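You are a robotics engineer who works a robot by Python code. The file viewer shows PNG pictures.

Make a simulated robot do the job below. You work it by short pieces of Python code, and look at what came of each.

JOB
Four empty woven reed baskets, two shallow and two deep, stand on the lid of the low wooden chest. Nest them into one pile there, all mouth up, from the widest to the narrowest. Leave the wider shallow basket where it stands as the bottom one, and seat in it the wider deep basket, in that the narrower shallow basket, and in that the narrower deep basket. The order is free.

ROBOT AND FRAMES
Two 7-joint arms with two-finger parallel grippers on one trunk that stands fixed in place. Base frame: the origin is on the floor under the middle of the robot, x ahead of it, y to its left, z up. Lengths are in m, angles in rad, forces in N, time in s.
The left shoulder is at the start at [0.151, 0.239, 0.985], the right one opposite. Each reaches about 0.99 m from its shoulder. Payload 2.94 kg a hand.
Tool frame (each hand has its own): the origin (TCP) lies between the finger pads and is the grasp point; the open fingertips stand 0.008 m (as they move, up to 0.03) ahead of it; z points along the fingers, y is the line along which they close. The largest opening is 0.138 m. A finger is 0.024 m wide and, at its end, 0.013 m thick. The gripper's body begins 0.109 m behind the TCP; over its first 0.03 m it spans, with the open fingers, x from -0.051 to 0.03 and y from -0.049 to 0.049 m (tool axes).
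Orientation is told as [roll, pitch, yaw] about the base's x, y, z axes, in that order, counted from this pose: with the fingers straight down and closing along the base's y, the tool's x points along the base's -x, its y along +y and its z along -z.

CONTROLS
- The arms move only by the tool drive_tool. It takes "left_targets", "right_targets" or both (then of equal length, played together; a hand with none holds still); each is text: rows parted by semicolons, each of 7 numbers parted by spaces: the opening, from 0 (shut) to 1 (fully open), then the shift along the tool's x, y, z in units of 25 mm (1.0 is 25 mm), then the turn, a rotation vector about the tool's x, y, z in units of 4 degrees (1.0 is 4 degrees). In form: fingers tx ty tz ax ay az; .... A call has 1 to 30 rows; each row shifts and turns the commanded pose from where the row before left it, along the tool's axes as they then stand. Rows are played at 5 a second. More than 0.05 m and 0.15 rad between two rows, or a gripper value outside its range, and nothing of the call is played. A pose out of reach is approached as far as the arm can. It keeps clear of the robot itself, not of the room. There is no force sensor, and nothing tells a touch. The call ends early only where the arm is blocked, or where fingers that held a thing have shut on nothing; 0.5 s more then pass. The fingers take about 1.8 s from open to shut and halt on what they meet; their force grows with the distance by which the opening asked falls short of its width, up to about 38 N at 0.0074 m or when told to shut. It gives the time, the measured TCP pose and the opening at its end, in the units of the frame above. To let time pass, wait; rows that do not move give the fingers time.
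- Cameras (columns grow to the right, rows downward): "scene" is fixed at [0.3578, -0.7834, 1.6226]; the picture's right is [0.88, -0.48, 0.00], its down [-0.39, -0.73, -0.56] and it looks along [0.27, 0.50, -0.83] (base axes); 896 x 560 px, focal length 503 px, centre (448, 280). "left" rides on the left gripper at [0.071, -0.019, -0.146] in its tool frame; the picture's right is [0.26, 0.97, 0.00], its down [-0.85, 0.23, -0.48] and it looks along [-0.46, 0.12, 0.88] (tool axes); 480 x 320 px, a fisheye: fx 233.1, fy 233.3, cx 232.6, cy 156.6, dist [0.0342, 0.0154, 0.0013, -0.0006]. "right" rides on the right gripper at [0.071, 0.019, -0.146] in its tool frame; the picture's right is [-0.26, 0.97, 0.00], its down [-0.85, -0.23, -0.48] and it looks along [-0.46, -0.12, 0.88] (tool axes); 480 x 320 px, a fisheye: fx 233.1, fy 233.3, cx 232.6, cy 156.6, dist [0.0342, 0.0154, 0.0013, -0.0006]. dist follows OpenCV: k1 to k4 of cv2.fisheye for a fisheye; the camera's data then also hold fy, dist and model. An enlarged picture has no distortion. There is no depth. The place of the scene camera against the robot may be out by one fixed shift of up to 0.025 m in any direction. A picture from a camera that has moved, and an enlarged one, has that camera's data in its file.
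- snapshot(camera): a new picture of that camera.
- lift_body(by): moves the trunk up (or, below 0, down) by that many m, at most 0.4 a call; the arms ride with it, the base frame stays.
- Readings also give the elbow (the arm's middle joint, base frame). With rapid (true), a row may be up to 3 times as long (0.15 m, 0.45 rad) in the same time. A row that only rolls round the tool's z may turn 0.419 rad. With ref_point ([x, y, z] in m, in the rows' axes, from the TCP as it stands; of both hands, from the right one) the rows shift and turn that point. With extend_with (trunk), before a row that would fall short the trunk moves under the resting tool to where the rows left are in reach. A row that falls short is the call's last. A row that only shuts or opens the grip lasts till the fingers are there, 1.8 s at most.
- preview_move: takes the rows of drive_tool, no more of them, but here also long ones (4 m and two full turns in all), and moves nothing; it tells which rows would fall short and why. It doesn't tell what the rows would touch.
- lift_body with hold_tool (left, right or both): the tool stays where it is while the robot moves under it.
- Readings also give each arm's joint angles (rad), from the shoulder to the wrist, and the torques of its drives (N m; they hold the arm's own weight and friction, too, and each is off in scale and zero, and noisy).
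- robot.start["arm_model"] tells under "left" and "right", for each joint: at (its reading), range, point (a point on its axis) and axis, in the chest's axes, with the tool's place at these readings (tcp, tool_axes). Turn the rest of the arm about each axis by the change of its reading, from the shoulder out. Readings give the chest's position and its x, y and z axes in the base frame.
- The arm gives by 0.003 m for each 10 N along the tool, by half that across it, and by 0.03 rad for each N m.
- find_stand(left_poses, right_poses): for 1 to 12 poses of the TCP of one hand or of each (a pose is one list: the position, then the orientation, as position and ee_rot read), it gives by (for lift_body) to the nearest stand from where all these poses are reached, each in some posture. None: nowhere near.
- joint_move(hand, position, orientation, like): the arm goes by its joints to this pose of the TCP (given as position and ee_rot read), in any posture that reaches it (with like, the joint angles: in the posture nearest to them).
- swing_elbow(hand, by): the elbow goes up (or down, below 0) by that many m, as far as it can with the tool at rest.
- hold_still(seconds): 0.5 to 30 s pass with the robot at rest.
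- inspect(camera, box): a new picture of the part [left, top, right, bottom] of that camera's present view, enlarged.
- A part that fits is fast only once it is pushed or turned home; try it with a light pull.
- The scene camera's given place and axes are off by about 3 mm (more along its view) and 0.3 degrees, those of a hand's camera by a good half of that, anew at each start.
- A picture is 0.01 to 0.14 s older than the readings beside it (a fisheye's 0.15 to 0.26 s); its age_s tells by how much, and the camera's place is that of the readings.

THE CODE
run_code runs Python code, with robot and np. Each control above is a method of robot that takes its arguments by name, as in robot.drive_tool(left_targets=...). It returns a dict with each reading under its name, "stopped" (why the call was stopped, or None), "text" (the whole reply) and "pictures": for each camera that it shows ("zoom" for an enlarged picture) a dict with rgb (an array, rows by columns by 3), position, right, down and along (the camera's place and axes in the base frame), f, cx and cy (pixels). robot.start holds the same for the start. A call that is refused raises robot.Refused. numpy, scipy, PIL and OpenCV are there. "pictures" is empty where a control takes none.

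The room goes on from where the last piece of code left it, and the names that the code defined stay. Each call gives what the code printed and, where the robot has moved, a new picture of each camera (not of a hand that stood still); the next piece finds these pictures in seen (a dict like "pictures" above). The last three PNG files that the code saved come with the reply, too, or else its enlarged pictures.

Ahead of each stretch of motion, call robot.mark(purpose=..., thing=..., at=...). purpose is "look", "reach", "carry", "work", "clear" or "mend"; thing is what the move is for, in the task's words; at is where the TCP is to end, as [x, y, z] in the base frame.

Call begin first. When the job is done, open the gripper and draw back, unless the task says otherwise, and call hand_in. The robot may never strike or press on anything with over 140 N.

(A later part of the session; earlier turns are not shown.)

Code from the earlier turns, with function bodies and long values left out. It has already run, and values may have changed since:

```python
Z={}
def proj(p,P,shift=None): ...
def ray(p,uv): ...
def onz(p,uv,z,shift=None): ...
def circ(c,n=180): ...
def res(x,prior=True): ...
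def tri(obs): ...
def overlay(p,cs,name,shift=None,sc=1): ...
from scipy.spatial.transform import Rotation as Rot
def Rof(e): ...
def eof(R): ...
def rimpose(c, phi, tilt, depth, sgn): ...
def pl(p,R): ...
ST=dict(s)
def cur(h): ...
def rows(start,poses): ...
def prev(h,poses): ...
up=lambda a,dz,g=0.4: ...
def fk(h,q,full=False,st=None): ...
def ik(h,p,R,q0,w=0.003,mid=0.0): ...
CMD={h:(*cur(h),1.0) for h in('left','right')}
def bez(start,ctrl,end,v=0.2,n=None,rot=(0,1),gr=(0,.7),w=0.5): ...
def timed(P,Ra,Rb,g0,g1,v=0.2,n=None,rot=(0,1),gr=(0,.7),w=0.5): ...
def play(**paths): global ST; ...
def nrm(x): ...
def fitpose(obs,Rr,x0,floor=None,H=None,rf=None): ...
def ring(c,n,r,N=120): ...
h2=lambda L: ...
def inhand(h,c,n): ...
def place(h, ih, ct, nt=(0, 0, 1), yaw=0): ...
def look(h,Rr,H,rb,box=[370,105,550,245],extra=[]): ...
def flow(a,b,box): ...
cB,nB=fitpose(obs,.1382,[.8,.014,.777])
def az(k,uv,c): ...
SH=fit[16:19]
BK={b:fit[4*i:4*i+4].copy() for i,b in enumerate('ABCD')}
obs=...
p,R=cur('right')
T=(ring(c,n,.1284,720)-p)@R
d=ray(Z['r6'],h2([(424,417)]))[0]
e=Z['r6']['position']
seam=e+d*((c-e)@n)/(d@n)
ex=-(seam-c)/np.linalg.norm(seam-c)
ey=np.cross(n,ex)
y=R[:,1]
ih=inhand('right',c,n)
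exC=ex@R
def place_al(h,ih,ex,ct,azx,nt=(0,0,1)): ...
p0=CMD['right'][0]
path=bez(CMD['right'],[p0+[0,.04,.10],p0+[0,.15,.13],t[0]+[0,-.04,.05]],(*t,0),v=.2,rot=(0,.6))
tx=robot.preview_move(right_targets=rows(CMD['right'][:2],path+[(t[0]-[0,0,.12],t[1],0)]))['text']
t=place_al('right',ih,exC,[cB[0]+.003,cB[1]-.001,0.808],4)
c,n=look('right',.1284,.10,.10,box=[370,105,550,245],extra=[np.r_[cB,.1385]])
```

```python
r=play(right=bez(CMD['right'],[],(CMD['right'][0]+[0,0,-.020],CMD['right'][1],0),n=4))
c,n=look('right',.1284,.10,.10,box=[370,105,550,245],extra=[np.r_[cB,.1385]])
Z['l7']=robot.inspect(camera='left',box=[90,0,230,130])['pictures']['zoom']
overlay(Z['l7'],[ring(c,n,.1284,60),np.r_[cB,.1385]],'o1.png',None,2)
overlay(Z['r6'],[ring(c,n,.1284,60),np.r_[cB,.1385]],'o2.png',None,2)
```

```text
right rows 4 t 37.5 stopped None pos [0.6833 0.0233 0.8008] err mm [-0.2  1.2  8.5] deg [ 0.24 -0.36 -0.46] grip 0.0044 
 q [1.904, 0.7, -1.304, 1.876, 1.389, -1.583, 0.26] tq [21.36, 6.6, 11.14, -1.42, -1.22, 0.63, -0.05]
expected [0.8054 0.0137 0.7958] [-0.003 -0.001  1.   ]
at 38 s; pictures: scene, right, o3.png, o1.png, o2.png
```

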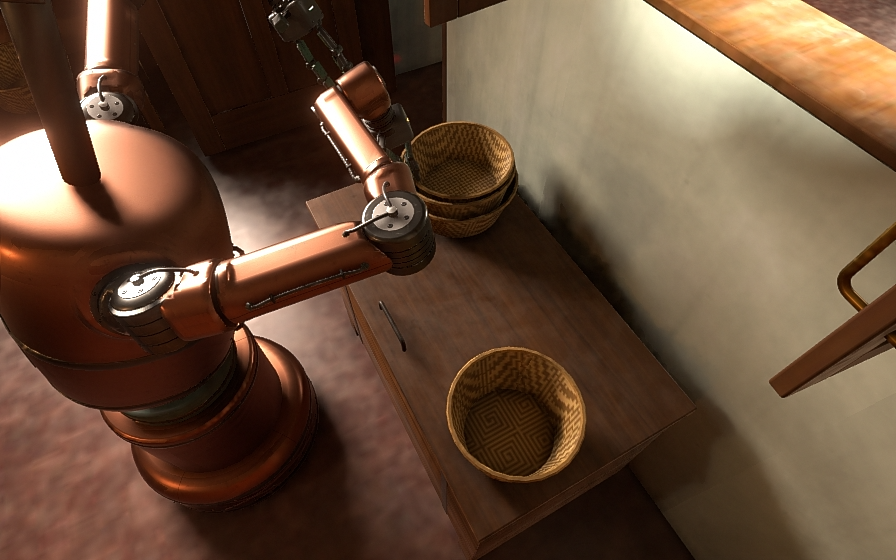

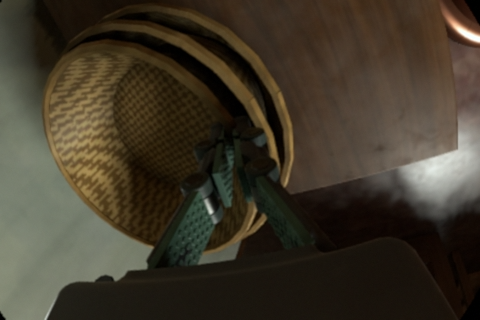

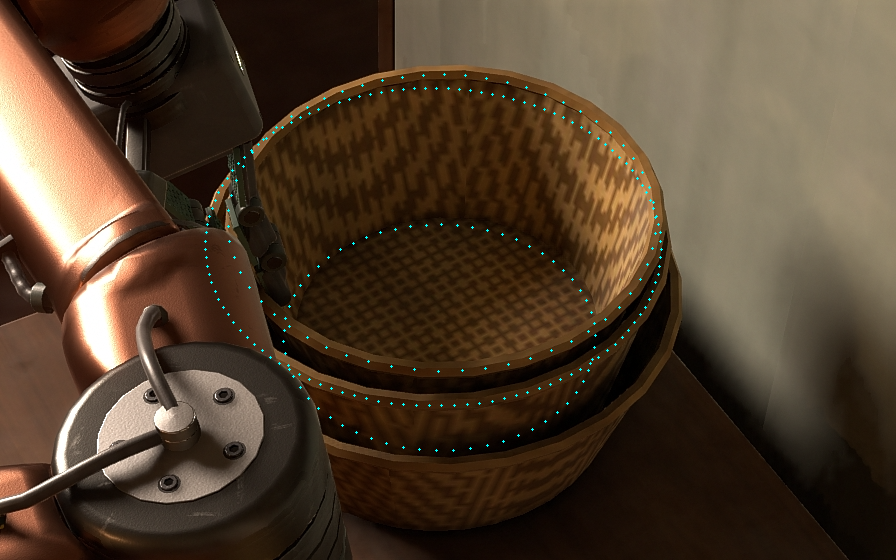

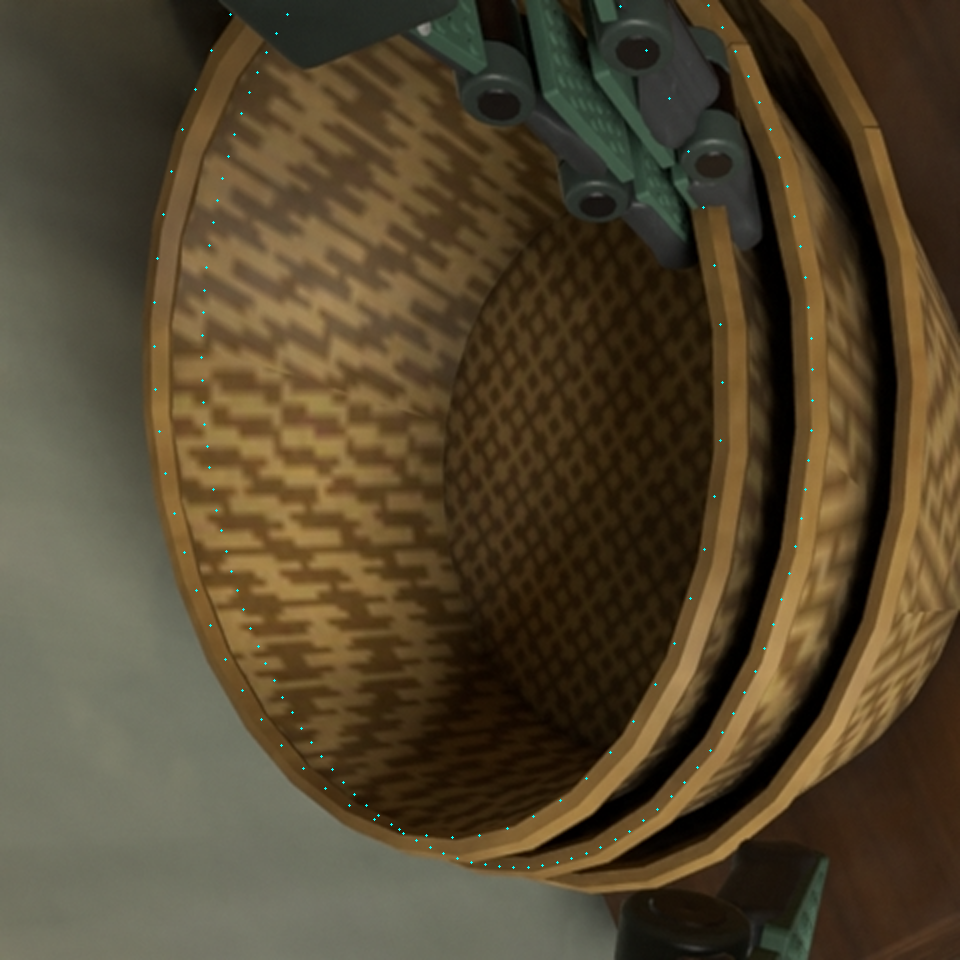

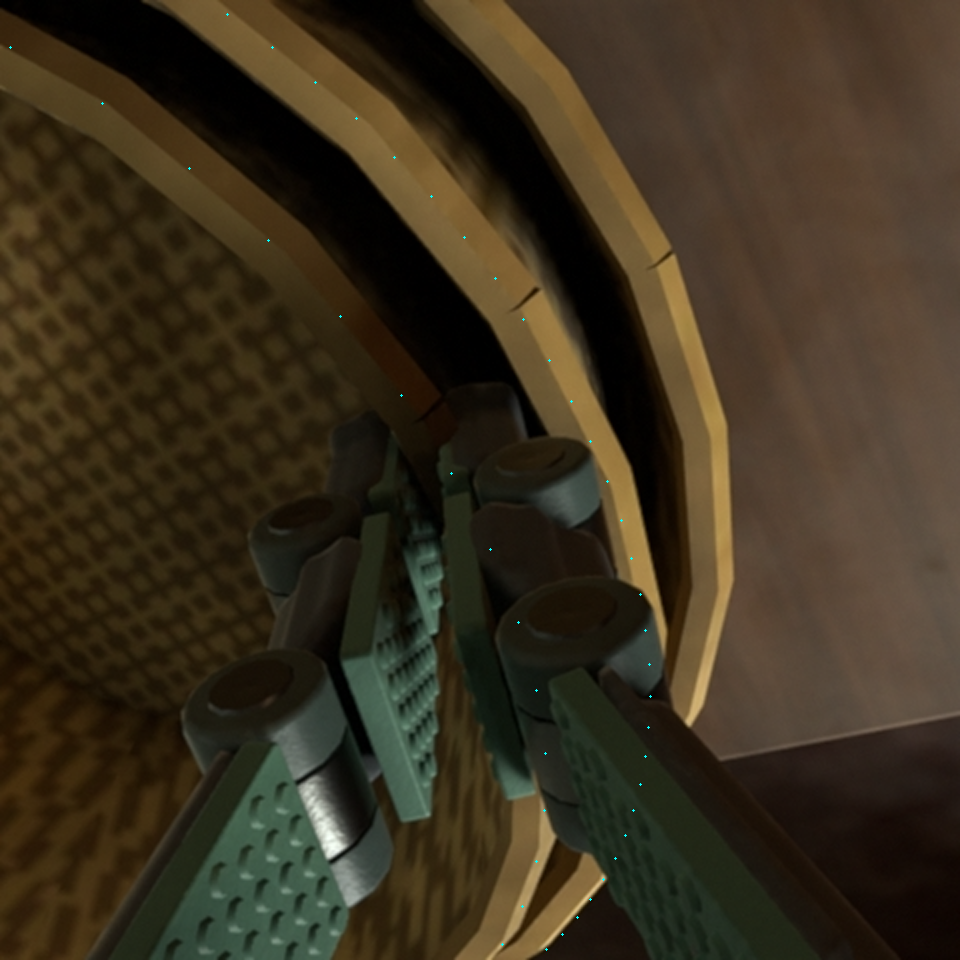

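```python
def jac(h):
    q=np.array(ST[h+'_joint angles']);p,R=fk(h,q);J=np.zeros((6,7))
    for i in range(7):
        d=np.zeros(7);d[i]=1e-3;a,B=fk(h,q+d);J[:3,i]=(a-p)/1e-3;J[3:,i]=Rot.from_matrix(B@np.linalg.inv(R)).as_rotvec()/1e-3
    return J
dt=np.array([21.36, 6.6, 11.14, -1.42, -1.22, 0.63, -0.05])-np.array([26.47, 7.7, 17.5, -1.11, -2.38, 0.03, 0.0])
J=jac('right');W=1/np.array([.7,.7,.7,.5,.12,.12,.06])
w=np.linalg.lstsq(-J.T*W[:,None],dt*W,rcond=None)[0];print('force',w[:3].round(1),'moment about TCP',w[3:].round(2))
print(np.sqrt(np.diag(np.linalg.inv((J*W)@(J*W).T))).round(2))
```

```text
force [-3.4 -0.7 12.5] moment about TCP [-0.21 -0.13 -0.12]
[1.77 2.07 1.24 0.52 0.47 0.19]
at 38 s; pictures: none, as the robot has not moved
```

```python
p0,Rr,_=CMD['right'];p1=p0+[0,0,.009]-.004*Rr[:,1]
robot.mark(purpose='clear',thing='narrower shallow basket',at=(p1-.05*Rr[:,2]).tolist())
r=play(right=[(p0+[0,0,.009],Rr,0),(p1,Rr,.10),(p1,Rr,.10)])
def look2(cs):
    Z['r5']=robot.snapshot(camera='right')['pictures']['right']
    Z['s5']=robot.inspect(camera='scene',box=[370,105,550,245])['pictures']['zoom']
    Z['l7']=robot.inspect(camera='left',box=[90,0,230,130])['pictures']['zoom']
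    overlay(Z['l7'],cs,'o1.png',None,2);overlay(Z['r5'],cs,'o2.png',None,2);overlay(Z['s5'],cs,'o3.png',SH,1)
look2([ring(cB,nB,.1385,48)])
```

```text
right rows 3 t 38.4 stopped None pos [0.6885 0.0209 0.8023] err mm [ 1.3 -0.3 -0.2] deg [-0.18  0.09  0.07] grip 0.014 
 q [1.911, 0.698, -1.3, 1.859, 1.401, -1.59, 0.236] tq [26.44, 8.02, 16.91, -2.37, -2.42, 0.0, -0.06]
at 38 s; pictures: scene, right, o1.png, o2.png, o3.png
```

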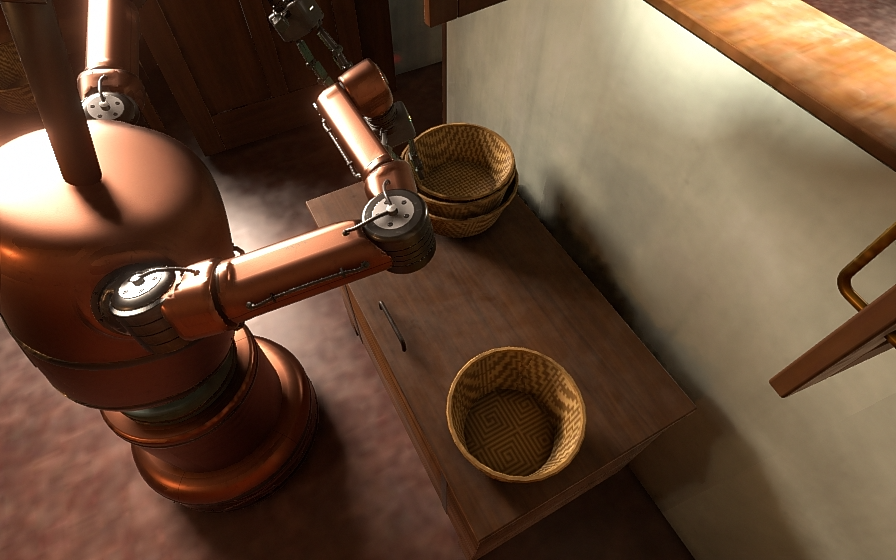

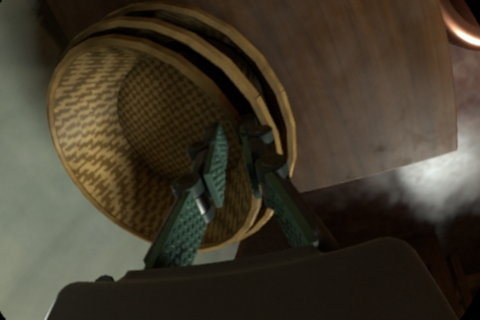

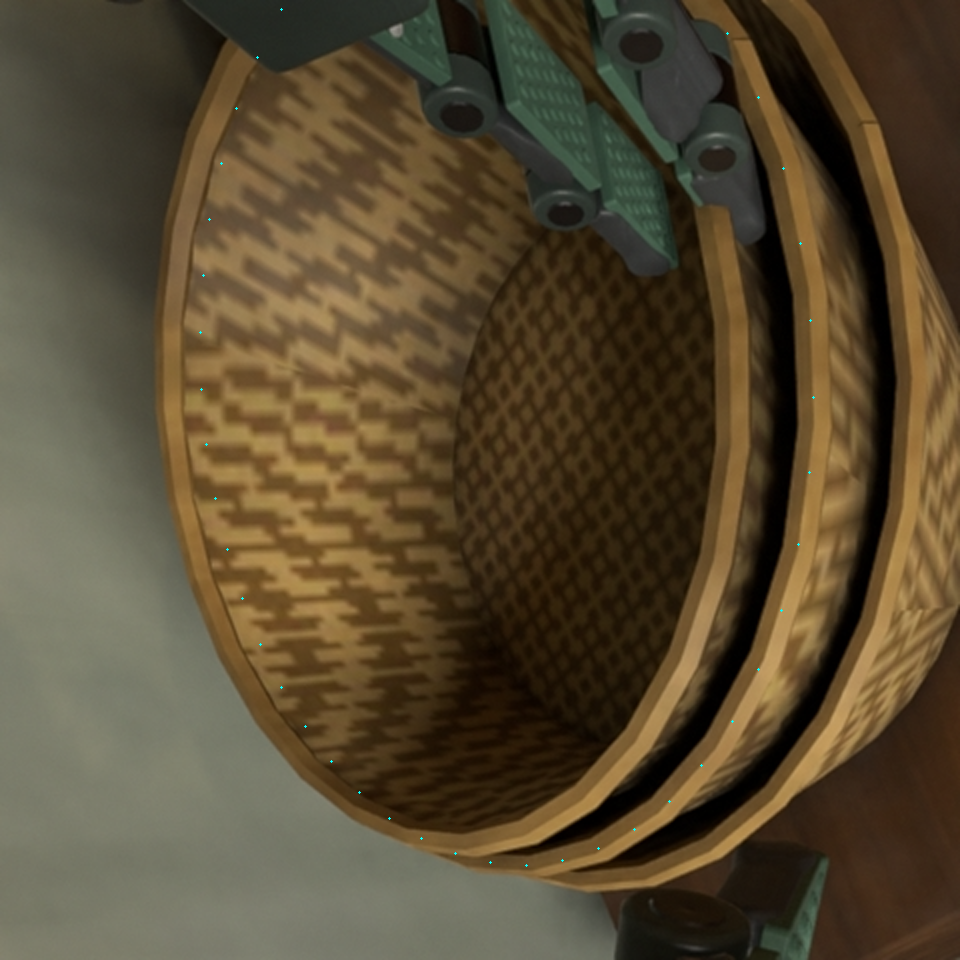

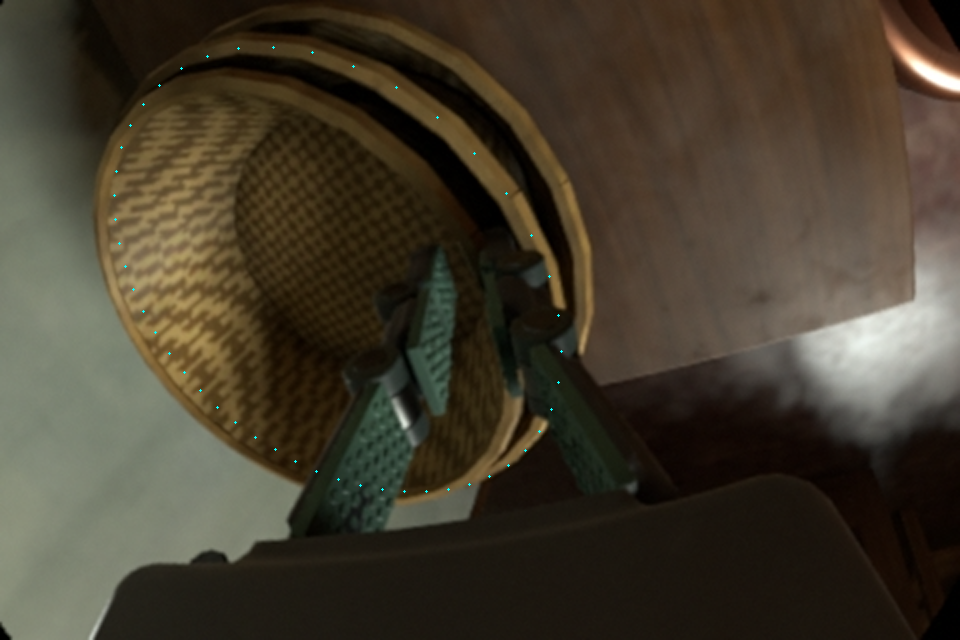

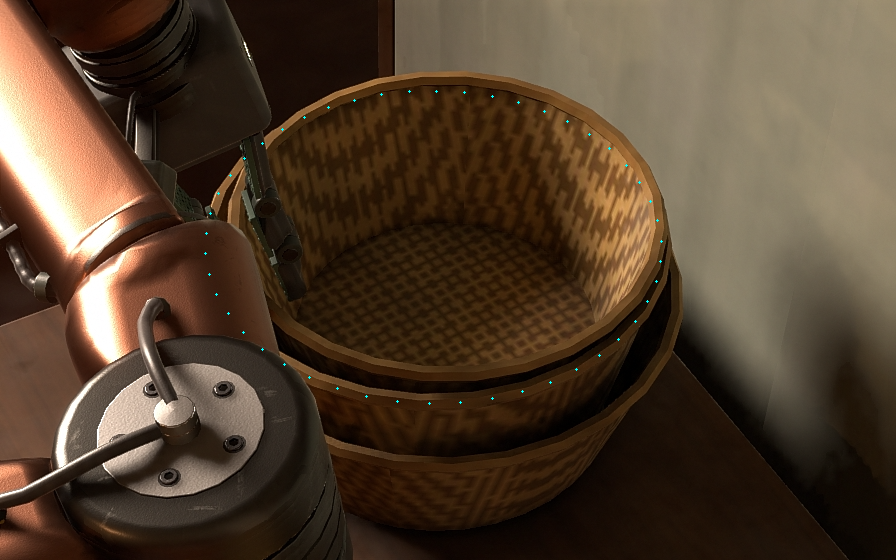

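```python
p0,Rr,_=CMD['right']
r=play(right=bez(CMD['right'],[],(p0-.055*Rr[:,2]+.002*Rr[:,1],Rr,.10),n=8))
look2([ring(cB,nB,.1385,48)])
```

```text
right rows 8 t 40.4 stopped None pos [0.6699 0.0241 0.8552] err mm [1.2 0.3 0.9] deg [-0.21 -0.02  0.07] grip 0.014 
 q [1.977, 0.714, -1.236, 1.883, 1.489, -1.662, 0.253] tq [25.65, 7.89, 16.68, -2.29, -1.78, -0.09, -0.03]
at 40 s; pictures: scene, right, o1.png, o2.png, o3.png
```

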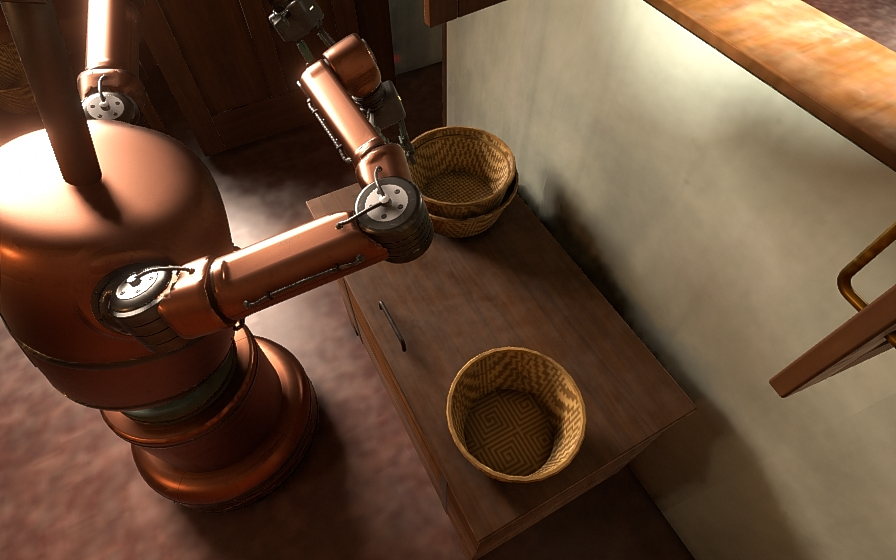

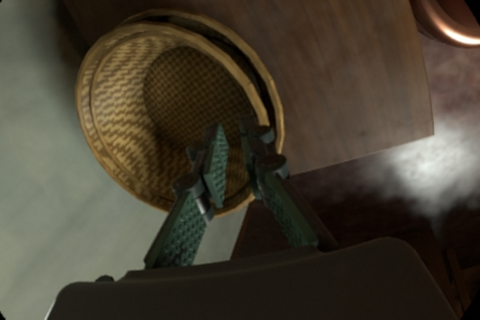

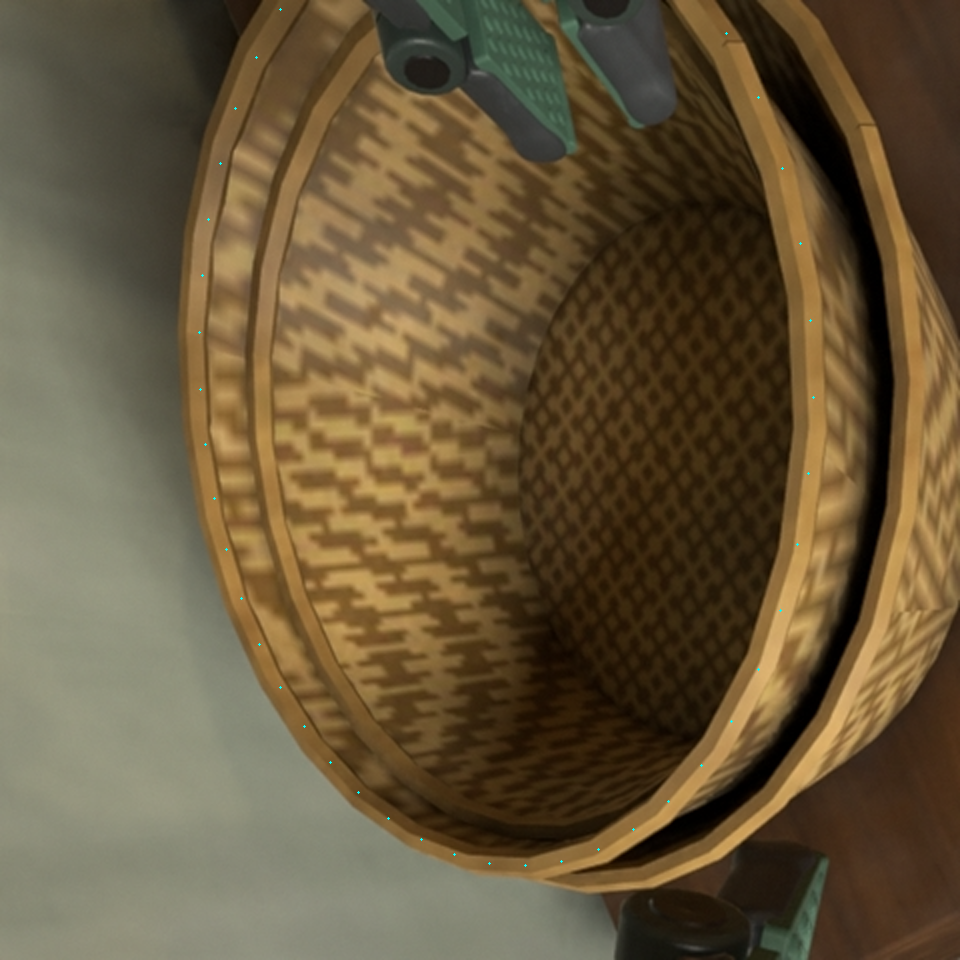

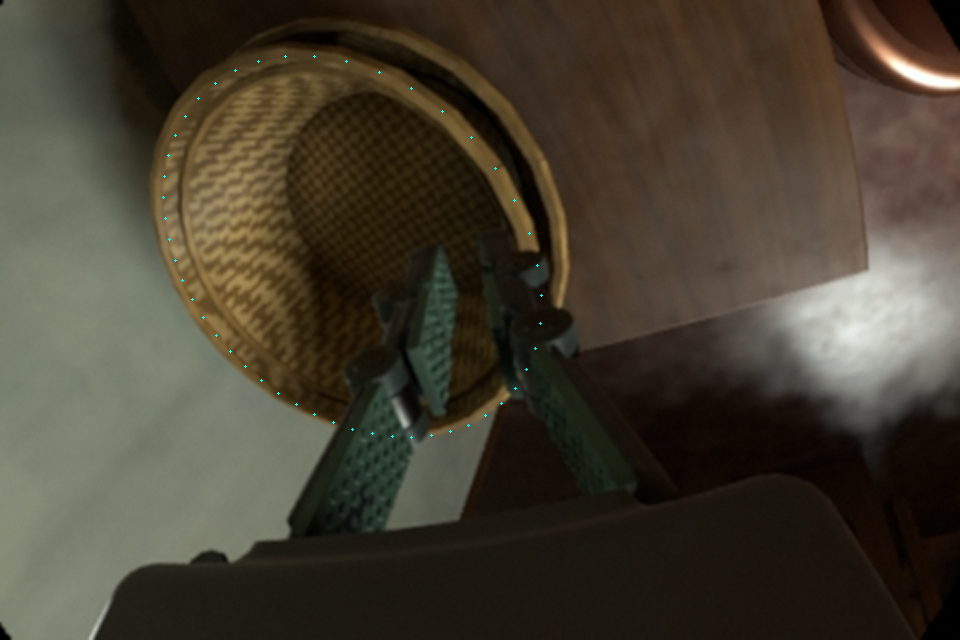

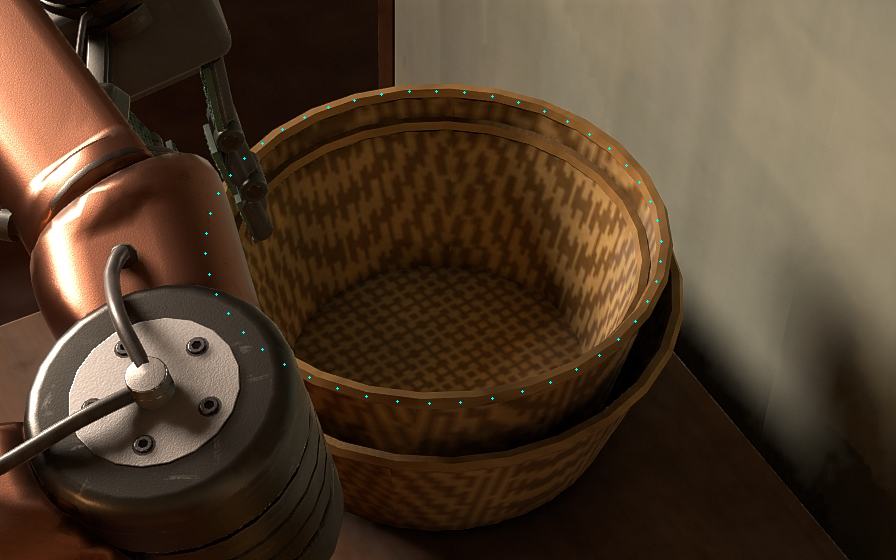

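```python
obs={'s5':[(280,178),(330,149),(390,130),(450,126),(510,133),(565,156),(610,193),(637,235),(644,275)],
'l7':h2([(362,35),(322,100),(288,190),(268,280),(261,360),(270,480),(297,600),(345,705),(405,780),(470,818),(540,830)]),
'r5':h2([(215,103),(194,140),(185,190),(190,240),(215,300)])}
flo={'s5':[(305,325),(340,291),(390,271),(440,266),(500,277),(550,306),(580,343)],'l7':h2([(700,203),(620,235),(560,310),(526,400),(520,500),(545,620),(600,700),(670,738)]),'r5':h2([(350,95),(310,122),(288,170),(295,230),(330,280)])}
cC,nC=fitpose(obs,.1284,[.8,.015,.75],flo,.094,.096)
```

```text
centre [0.8024 0.0107 0.7575] tilt 1.4 toward -170.0 rms 2.07 mean 0.59
at 40 s; pictures: none, as the robot has not moved
```

```python
_,RD=rimpose(BK['D'],197,13,.019,1)
u=np.array([np.cos(np.radians(189.5)),np.sin(np.radians(189.5)),0])
gD=(BK['D'][:3]+BK['D'][3]*u+RD[:,2]*(.019-.03)-.005*RD[:,1],RD);print(gD[0])
p0=CMD['right'][0]
path=bez(CMD['right'],[p0+[-.05,-.08,.05],gD[0]-.16*RD[:,2]+[0,.06,0],gD[0]-.15*RD[:,2]],(gD[0]-.04*RD[:,2],RD,.3),v=.24,rot=(0.05,.85),gr=(.15,.6))
for q,Q,g in path[-8:]: print(q.round(3))
tx=robot.preview_move(right_targets=rows(CMD['right'][:2],path+[(*gD,.2)]))['text'];print(tx)
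if tx.startswith('every'):
    robot.mark(purpose='reach',thing='narrower deep basket',at=gD[0].tolist())
    r=play(right=path)
    Z['r6']=robot.inspect(camera='right',box=[150,50,330,230])['pictures']['zoom']
    overlay(Z['r6'],[BK['D']],'o2.png',None,2)
```

```text
[ 0.48277299 -0.5885632   0.78125951]
[ 0.481 -0.491  0.91 ]
[ 0.472 -0.527  0.904]
[ 0.466 -0.559  0.893]
[ 0.465 -0.581  0.874]
[ 0.467 -0.59   0.853]
[ 0.471 -0.592  0.835]
[ 0.473 -0.591  0.824]
[ 0.474 -0.591  0.82 ]
every row is in reach
right rows 23 t 45.3 stopped None pos [ 0.476  -0.5913  0.8222] err mm [ 1.8 -0.1  2. ] deg [-0.01  0.05 -0.2 ] grip 0.0422 
 q [1.616, 2.29, -1.381, 2.122, 1.943, -1.211, -1.674] tq [4.63, 6.51, 14.84, -3.89, -1.49, 0.46, 0.06]
at 45 s; pictures: scene, right, o2.png
```

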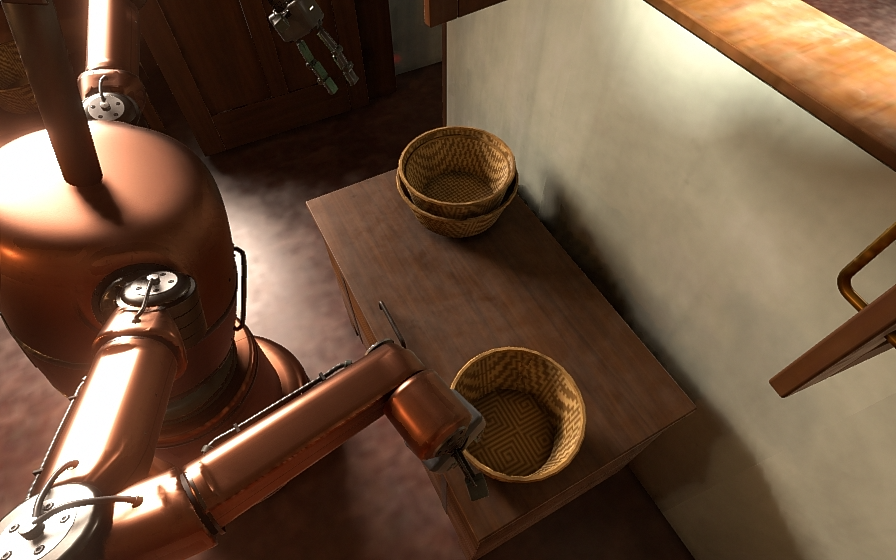

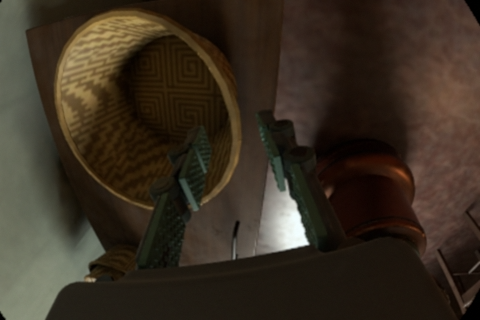

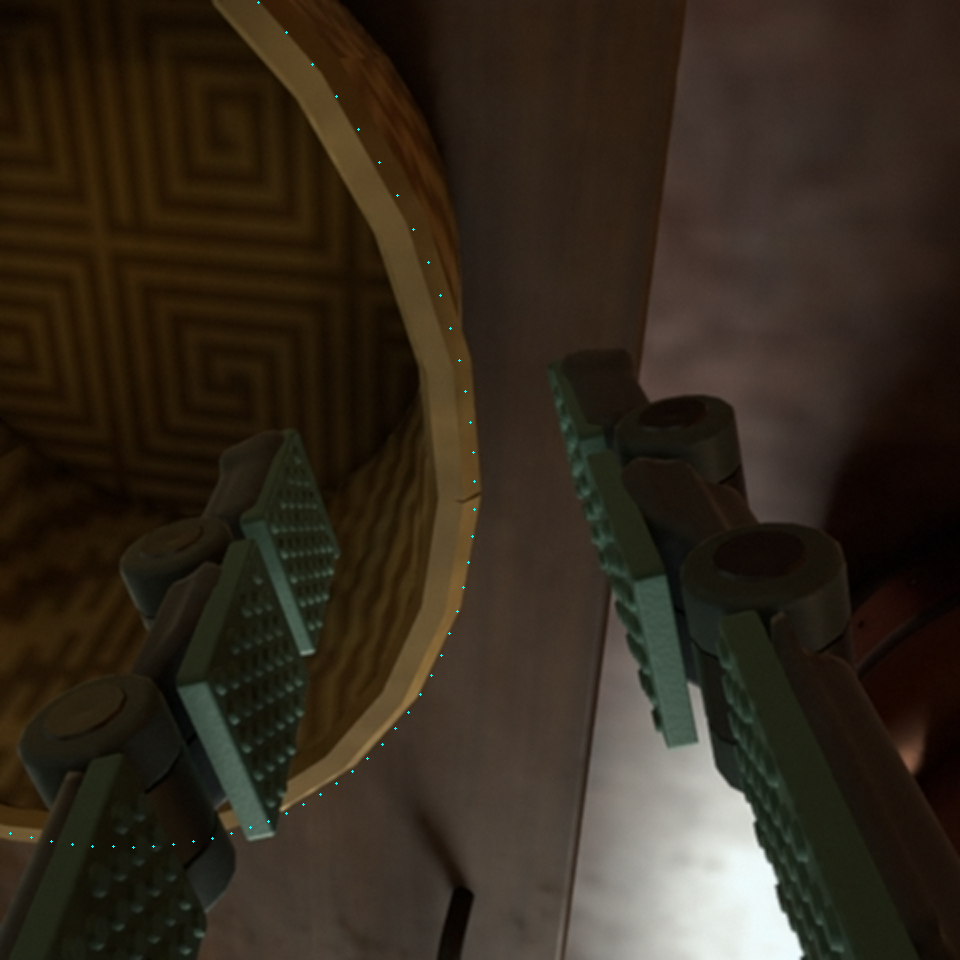

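```python
Z['sP']=robot.inspect(camera='scene',box=[380,118,535,245])['pictures']['zoom']
g=gD[0]+.002*RD[:,2]-.001*RD[:,1]
r=play(right=bez(CMD['right'],[],(g,RD,.2),n=4,gr=(0,1))+[(g,RD,0.)])
ih=inhand('right',BK['D'][:3],np.array([0,0,1.]))
robot.mark(purpose='carry',thing='narrower deep basket',at=(g-BK['D'][:3]+[.802,.014,.79]).tolist())
r=play(right=bez(CMD['right'],[g+[0,0,.03]],(g+[.006,.016,.07],RD,0),n=6))
c,n=look('right',.118,.131,.092,box=[430,310,610,490])
```

```text
right rows 5 t 47.4 stopped None pos [ 0.4826 -0.5883  0.7804] err mm [-1.5 -0.2  0.9] deg [-0.08  0.45 -0.14] grip 0.0046 
 q [1.604, 2.244, -1.477, 2.138, 1.874, -1.112, -1.646] tq [5.51, 7.04, 15.74, -4.29, -1.34, 0.41, 0.04]
right rows 6 t 49.3 stopped stopped in row 6 (right hand): the held thing left the tool; the commanded pose is now the measured one pos [ 0.4899 -0.5728  0.8498] err mm [-0.2 -0.7  0.3] deg [-0.04  0.34 -0.14] grip 0.0 
 q [1.651, 2.25, -1.309, 2.112, 1.96, -1.297, -1.611] tq [6.24, 6.22, 15.25, -4.12, -1.42, 0.39, -0.01]
time: 49.3
left_position: [0.6181, 0.263, 0.9293]
left_ee_rot: [-0.552, 0.068, 0.775]
left_grip_width: 0.0553
left_joint angles: [1.731, 1.754, -1.004, 2.208, 2.004, -1.15, 1.724]
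left_joint torques: [13.02, 5.05, 11.14, -3.6, -0.81, 0.69, -0.1]
left_elbow: [0.2545, 0.5837, 1.0866]
right_position: [0.4899, -0.5728, 0.8498]
right_ee_rot: [-0.221, -0.001, 1.865]
right_grip_width: 0.0
right_joint angles: [1.651, 2.25, -1.309, 2.112, 1.96, -1.297, -1.611]
right_joint torques: [6.24, 6.22, 15.25, -4.12, -1.42, 0.39, -0.01]
right_elbow: [0.077, -0.5856, 1.1057]
right joints allow a turn about the tool's z of: [4.712, -1.396]
trunk travel left (down, up): [-0.136, 0.599]
chest position: [0.1046, 0.0005, 0.9653]
chest axes: [[0.9565, 0.0, -0.2918], [0.0, 1.0, 0.0001], [0.2918, -0.0001, 0.9565]]
stopped in row 6 (right hand): the held thing left the tool; the commanded pose is now the measured one
expected [ 0.6042 -0.5543  0.839 ] [-0.002 -0.001  1.   ]
at 49 s; pictures: scene, right, o1.png, o2.png, o3.png
```

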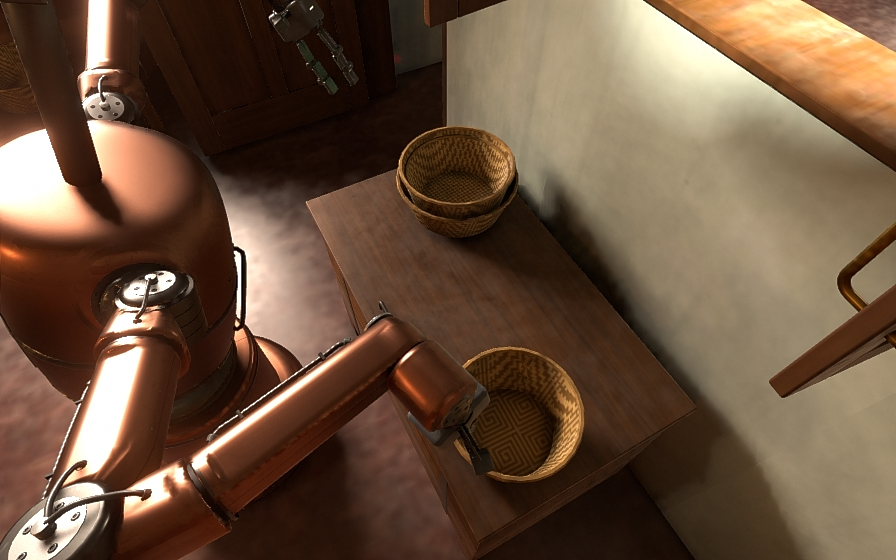

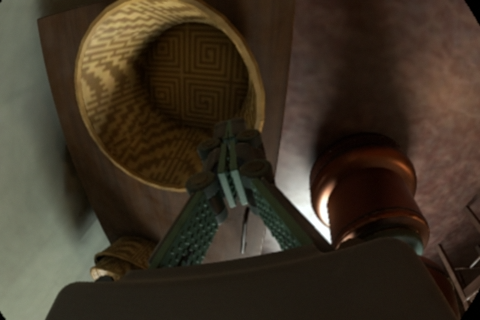

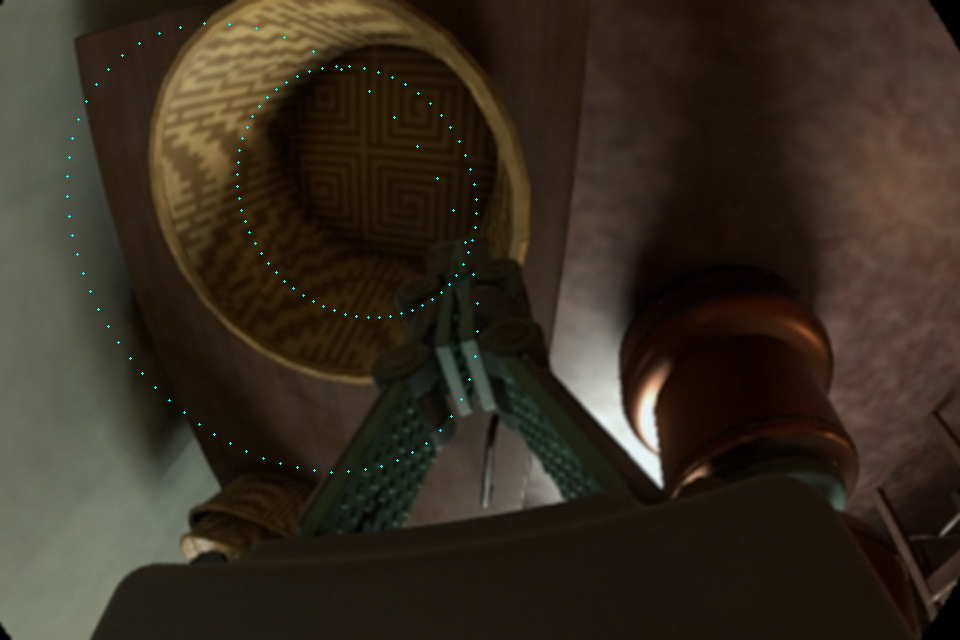

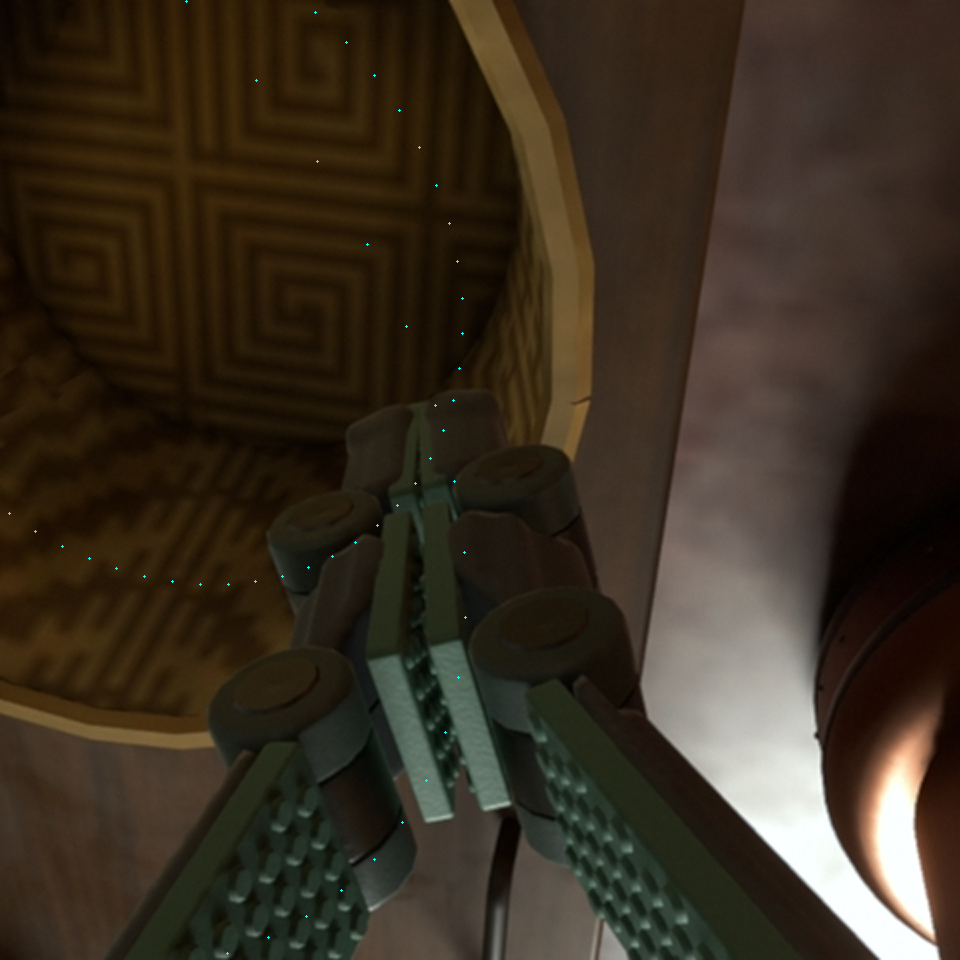

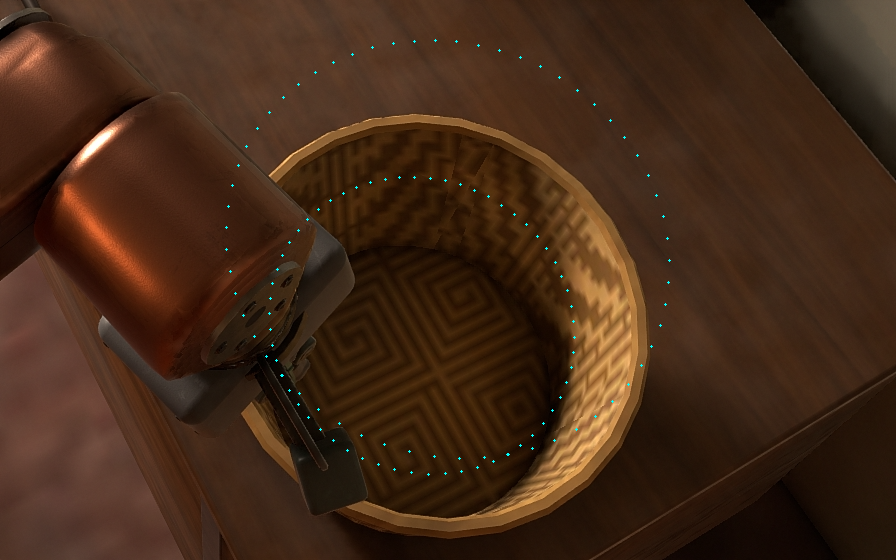

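```python
obs={'s5':[(285,168),(320,143),(370,126),(420,121),(475,129),(530,155),(580,198),(620,255),(640,325),(635,395),(610,450),(565,497),(510,522),(450,529),(390,523),(255,415),(275,450)],
'r5':h2([(225,15),(185,58),(163,110),(157,170),(168,230),(195,290),(240,340),(290,367),(350,378),(420,22),(470,70)]),
'r6':h2([(485,10),(540,125),(572,262),(572,402),(100,725),(190,733),(10,697)])}
cD,nD=fitpose(obs,.118,BK['D'][:3]);sD=az('r6',h2([(578,402)]),cD);print(sD,BK['D'])
overlay(Z['sP'],[ring(cB,nB,.1385,48),ring(cC,nC,.1284,48),ring(BK['A'][:3],np.array([0,0,1.]),.1494,48)],'o3.png',SH,1)
```

```text
centre [ 0.5953 -0.5695  0.7686] tilt 1.3 toward -165.0 rms 2.12 mean -0.0
177.33710844973612 [ 0.59687126 -0.56978698  0.76941669  0.11800933]
at 49 s; pictures: o3.png
```

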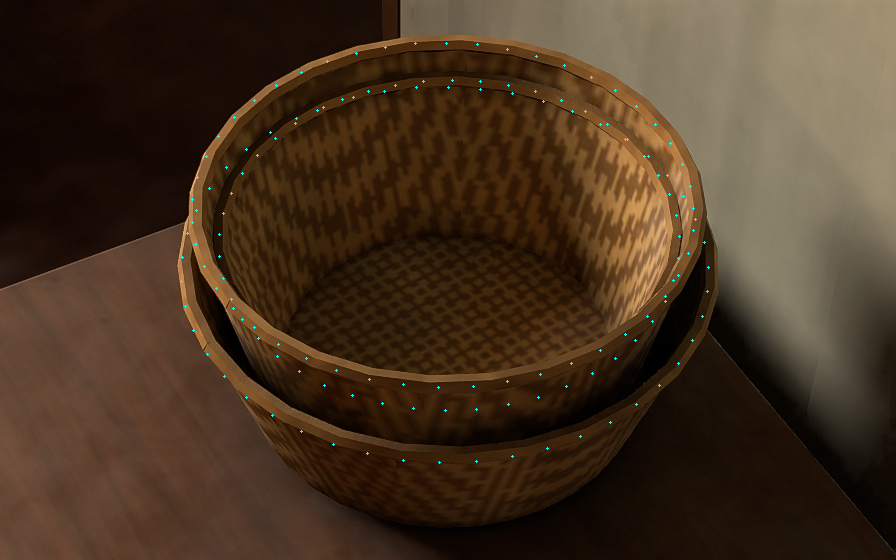

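```python
Dn=np.array([.5957,-.5695,.768,.118])
_,RD=rimpose(Dn,195.5,13.5,.03,1)
u=np.array([np.cos(np.radians(189.5)),np.sin(np.radians(189.5)),0])
g=Dn[:3]+Dn[3]*u+RD[:,2]*(.035-.03)-.005*RD[:,1];print(g)
robot.mark(purpose='mend',thing='narrower deep basket',at=g.tolist())
path=bez(CMD['right'],[g-.07*RD[:,2],g-.055*RD[:,2]],(g,RD,.24),n=8,gr=(0,.2))
r=play(right=path+[(g,RD,0.)])
ih=inhand('right',Dn[:3],np.array([0,0,1.]))
c,n=look('right',.118,.131,.092,box=[430,310,610,490])
```

```text
[ 0.4851281  -0.58736442  0.76430538]
right rows 9 t 52.1 stopped None pos [ 0.4863 -0.5874  0.7651] err mm [ 1.2 -0.   0.8] deg [-0.08  0.07  0.15] grip 0.0048 
 q [1.543, 2.241, -1.477, 2.154, 1.854, -1.035, -1.616] tq [5.77, 8.14, 16.1, -4.42, -1.54, 0.53, 0.05]
expected [ 0.5957 -0.5695  0.768 ] [ 0. -0.  1.]
at 52 s; pictures: scene, right, o1.png, o2.png, o3.png
```

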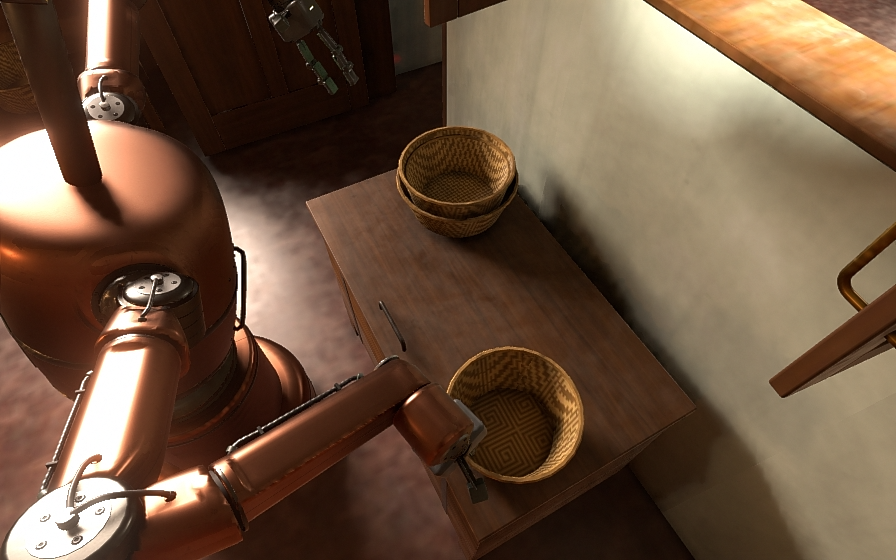

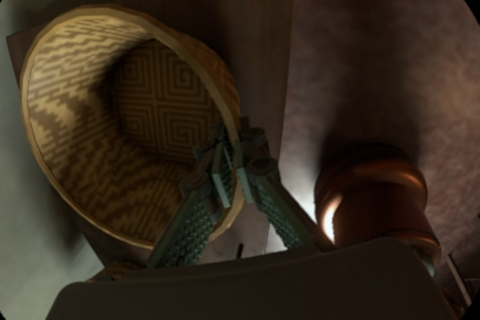

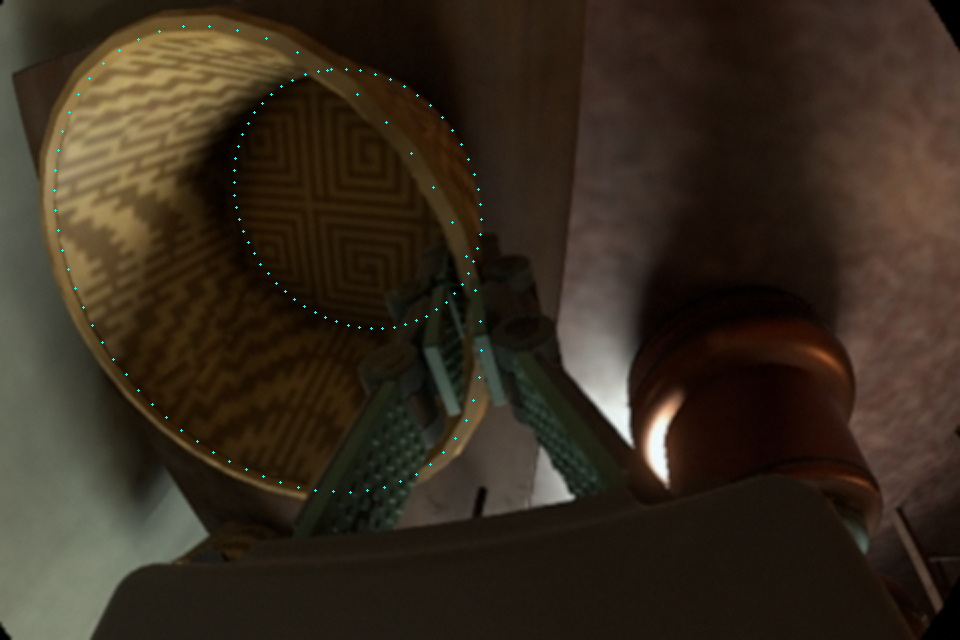

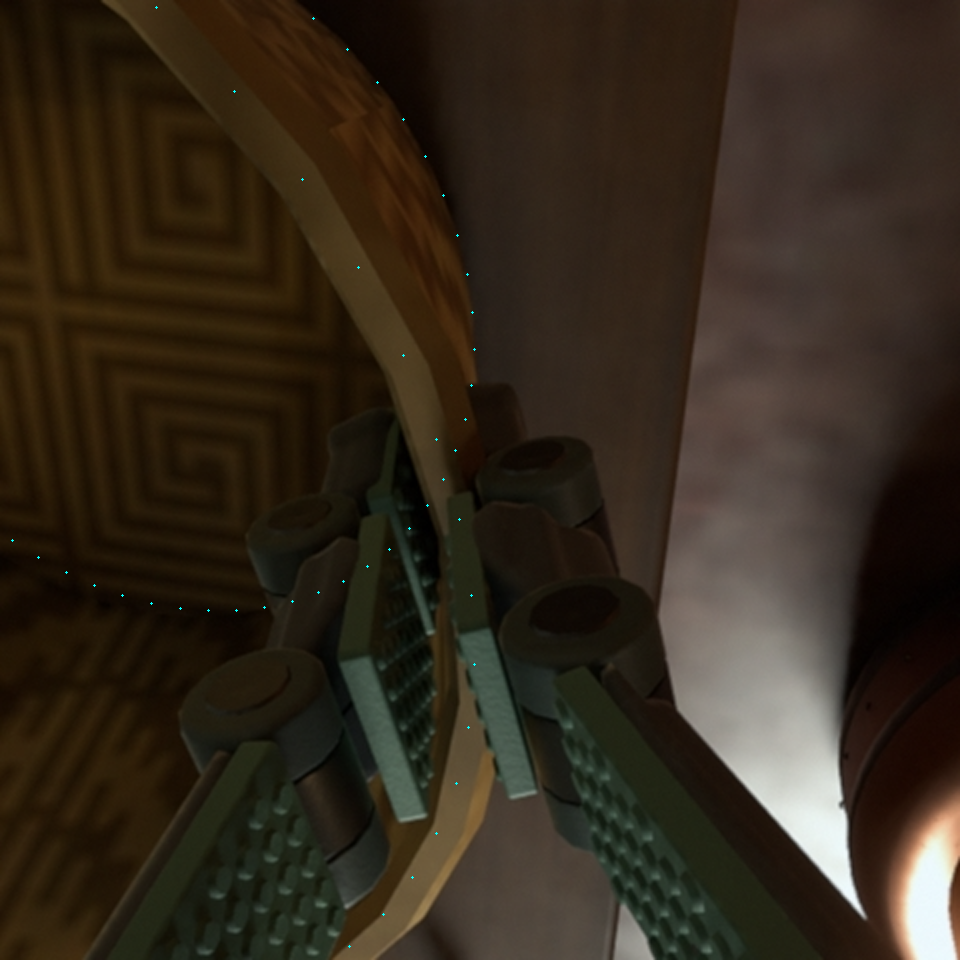

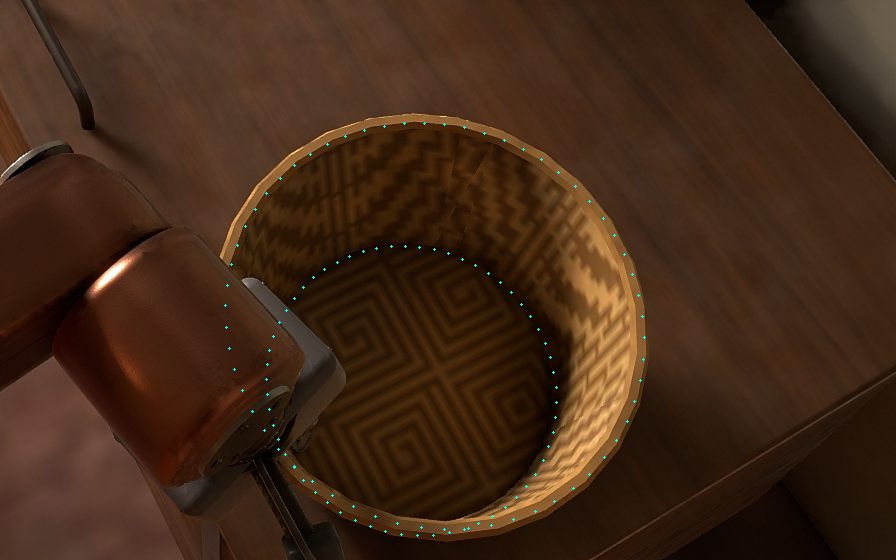

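```python
old=Z['r6']
robot.mark(purpose='carry',thing='narrower deep basket',at=(g-Dn[:3]+[.802,.014,.79]).tolist())
r=play(right=bez(CMD['right'],[],(g+[0,0,.035],RD,0),n=5))
c,n=look('right',.118,.131,.092,box=[430,310,610,490])
print(flow(old,Z['r6'],(0,70,130,260)))
```

```text
right rows 5 t 53.5 stopped None pos [ 0.4841 -0.5876  0.7988] err mm [-1.  -0.2 -0.5] deg [-0.1   0.13  0.15] grip 0.0048 
 q [1.599, 2.262, -1.426, 2.135, 1.901, -1.138, -1.63] tq [6.5, 6.91, 16.38, -4.55, -1.4, 0.51, -0.05]
expected [ 0.5935 -0.5697  0.8016] [0.001 0.    1.   ]
((-1.338569933846827, 0.15381850928849872), 0.651836621908494)
at 54 s; pictures: scene, right, o1.png, o2.png, o3.png
```

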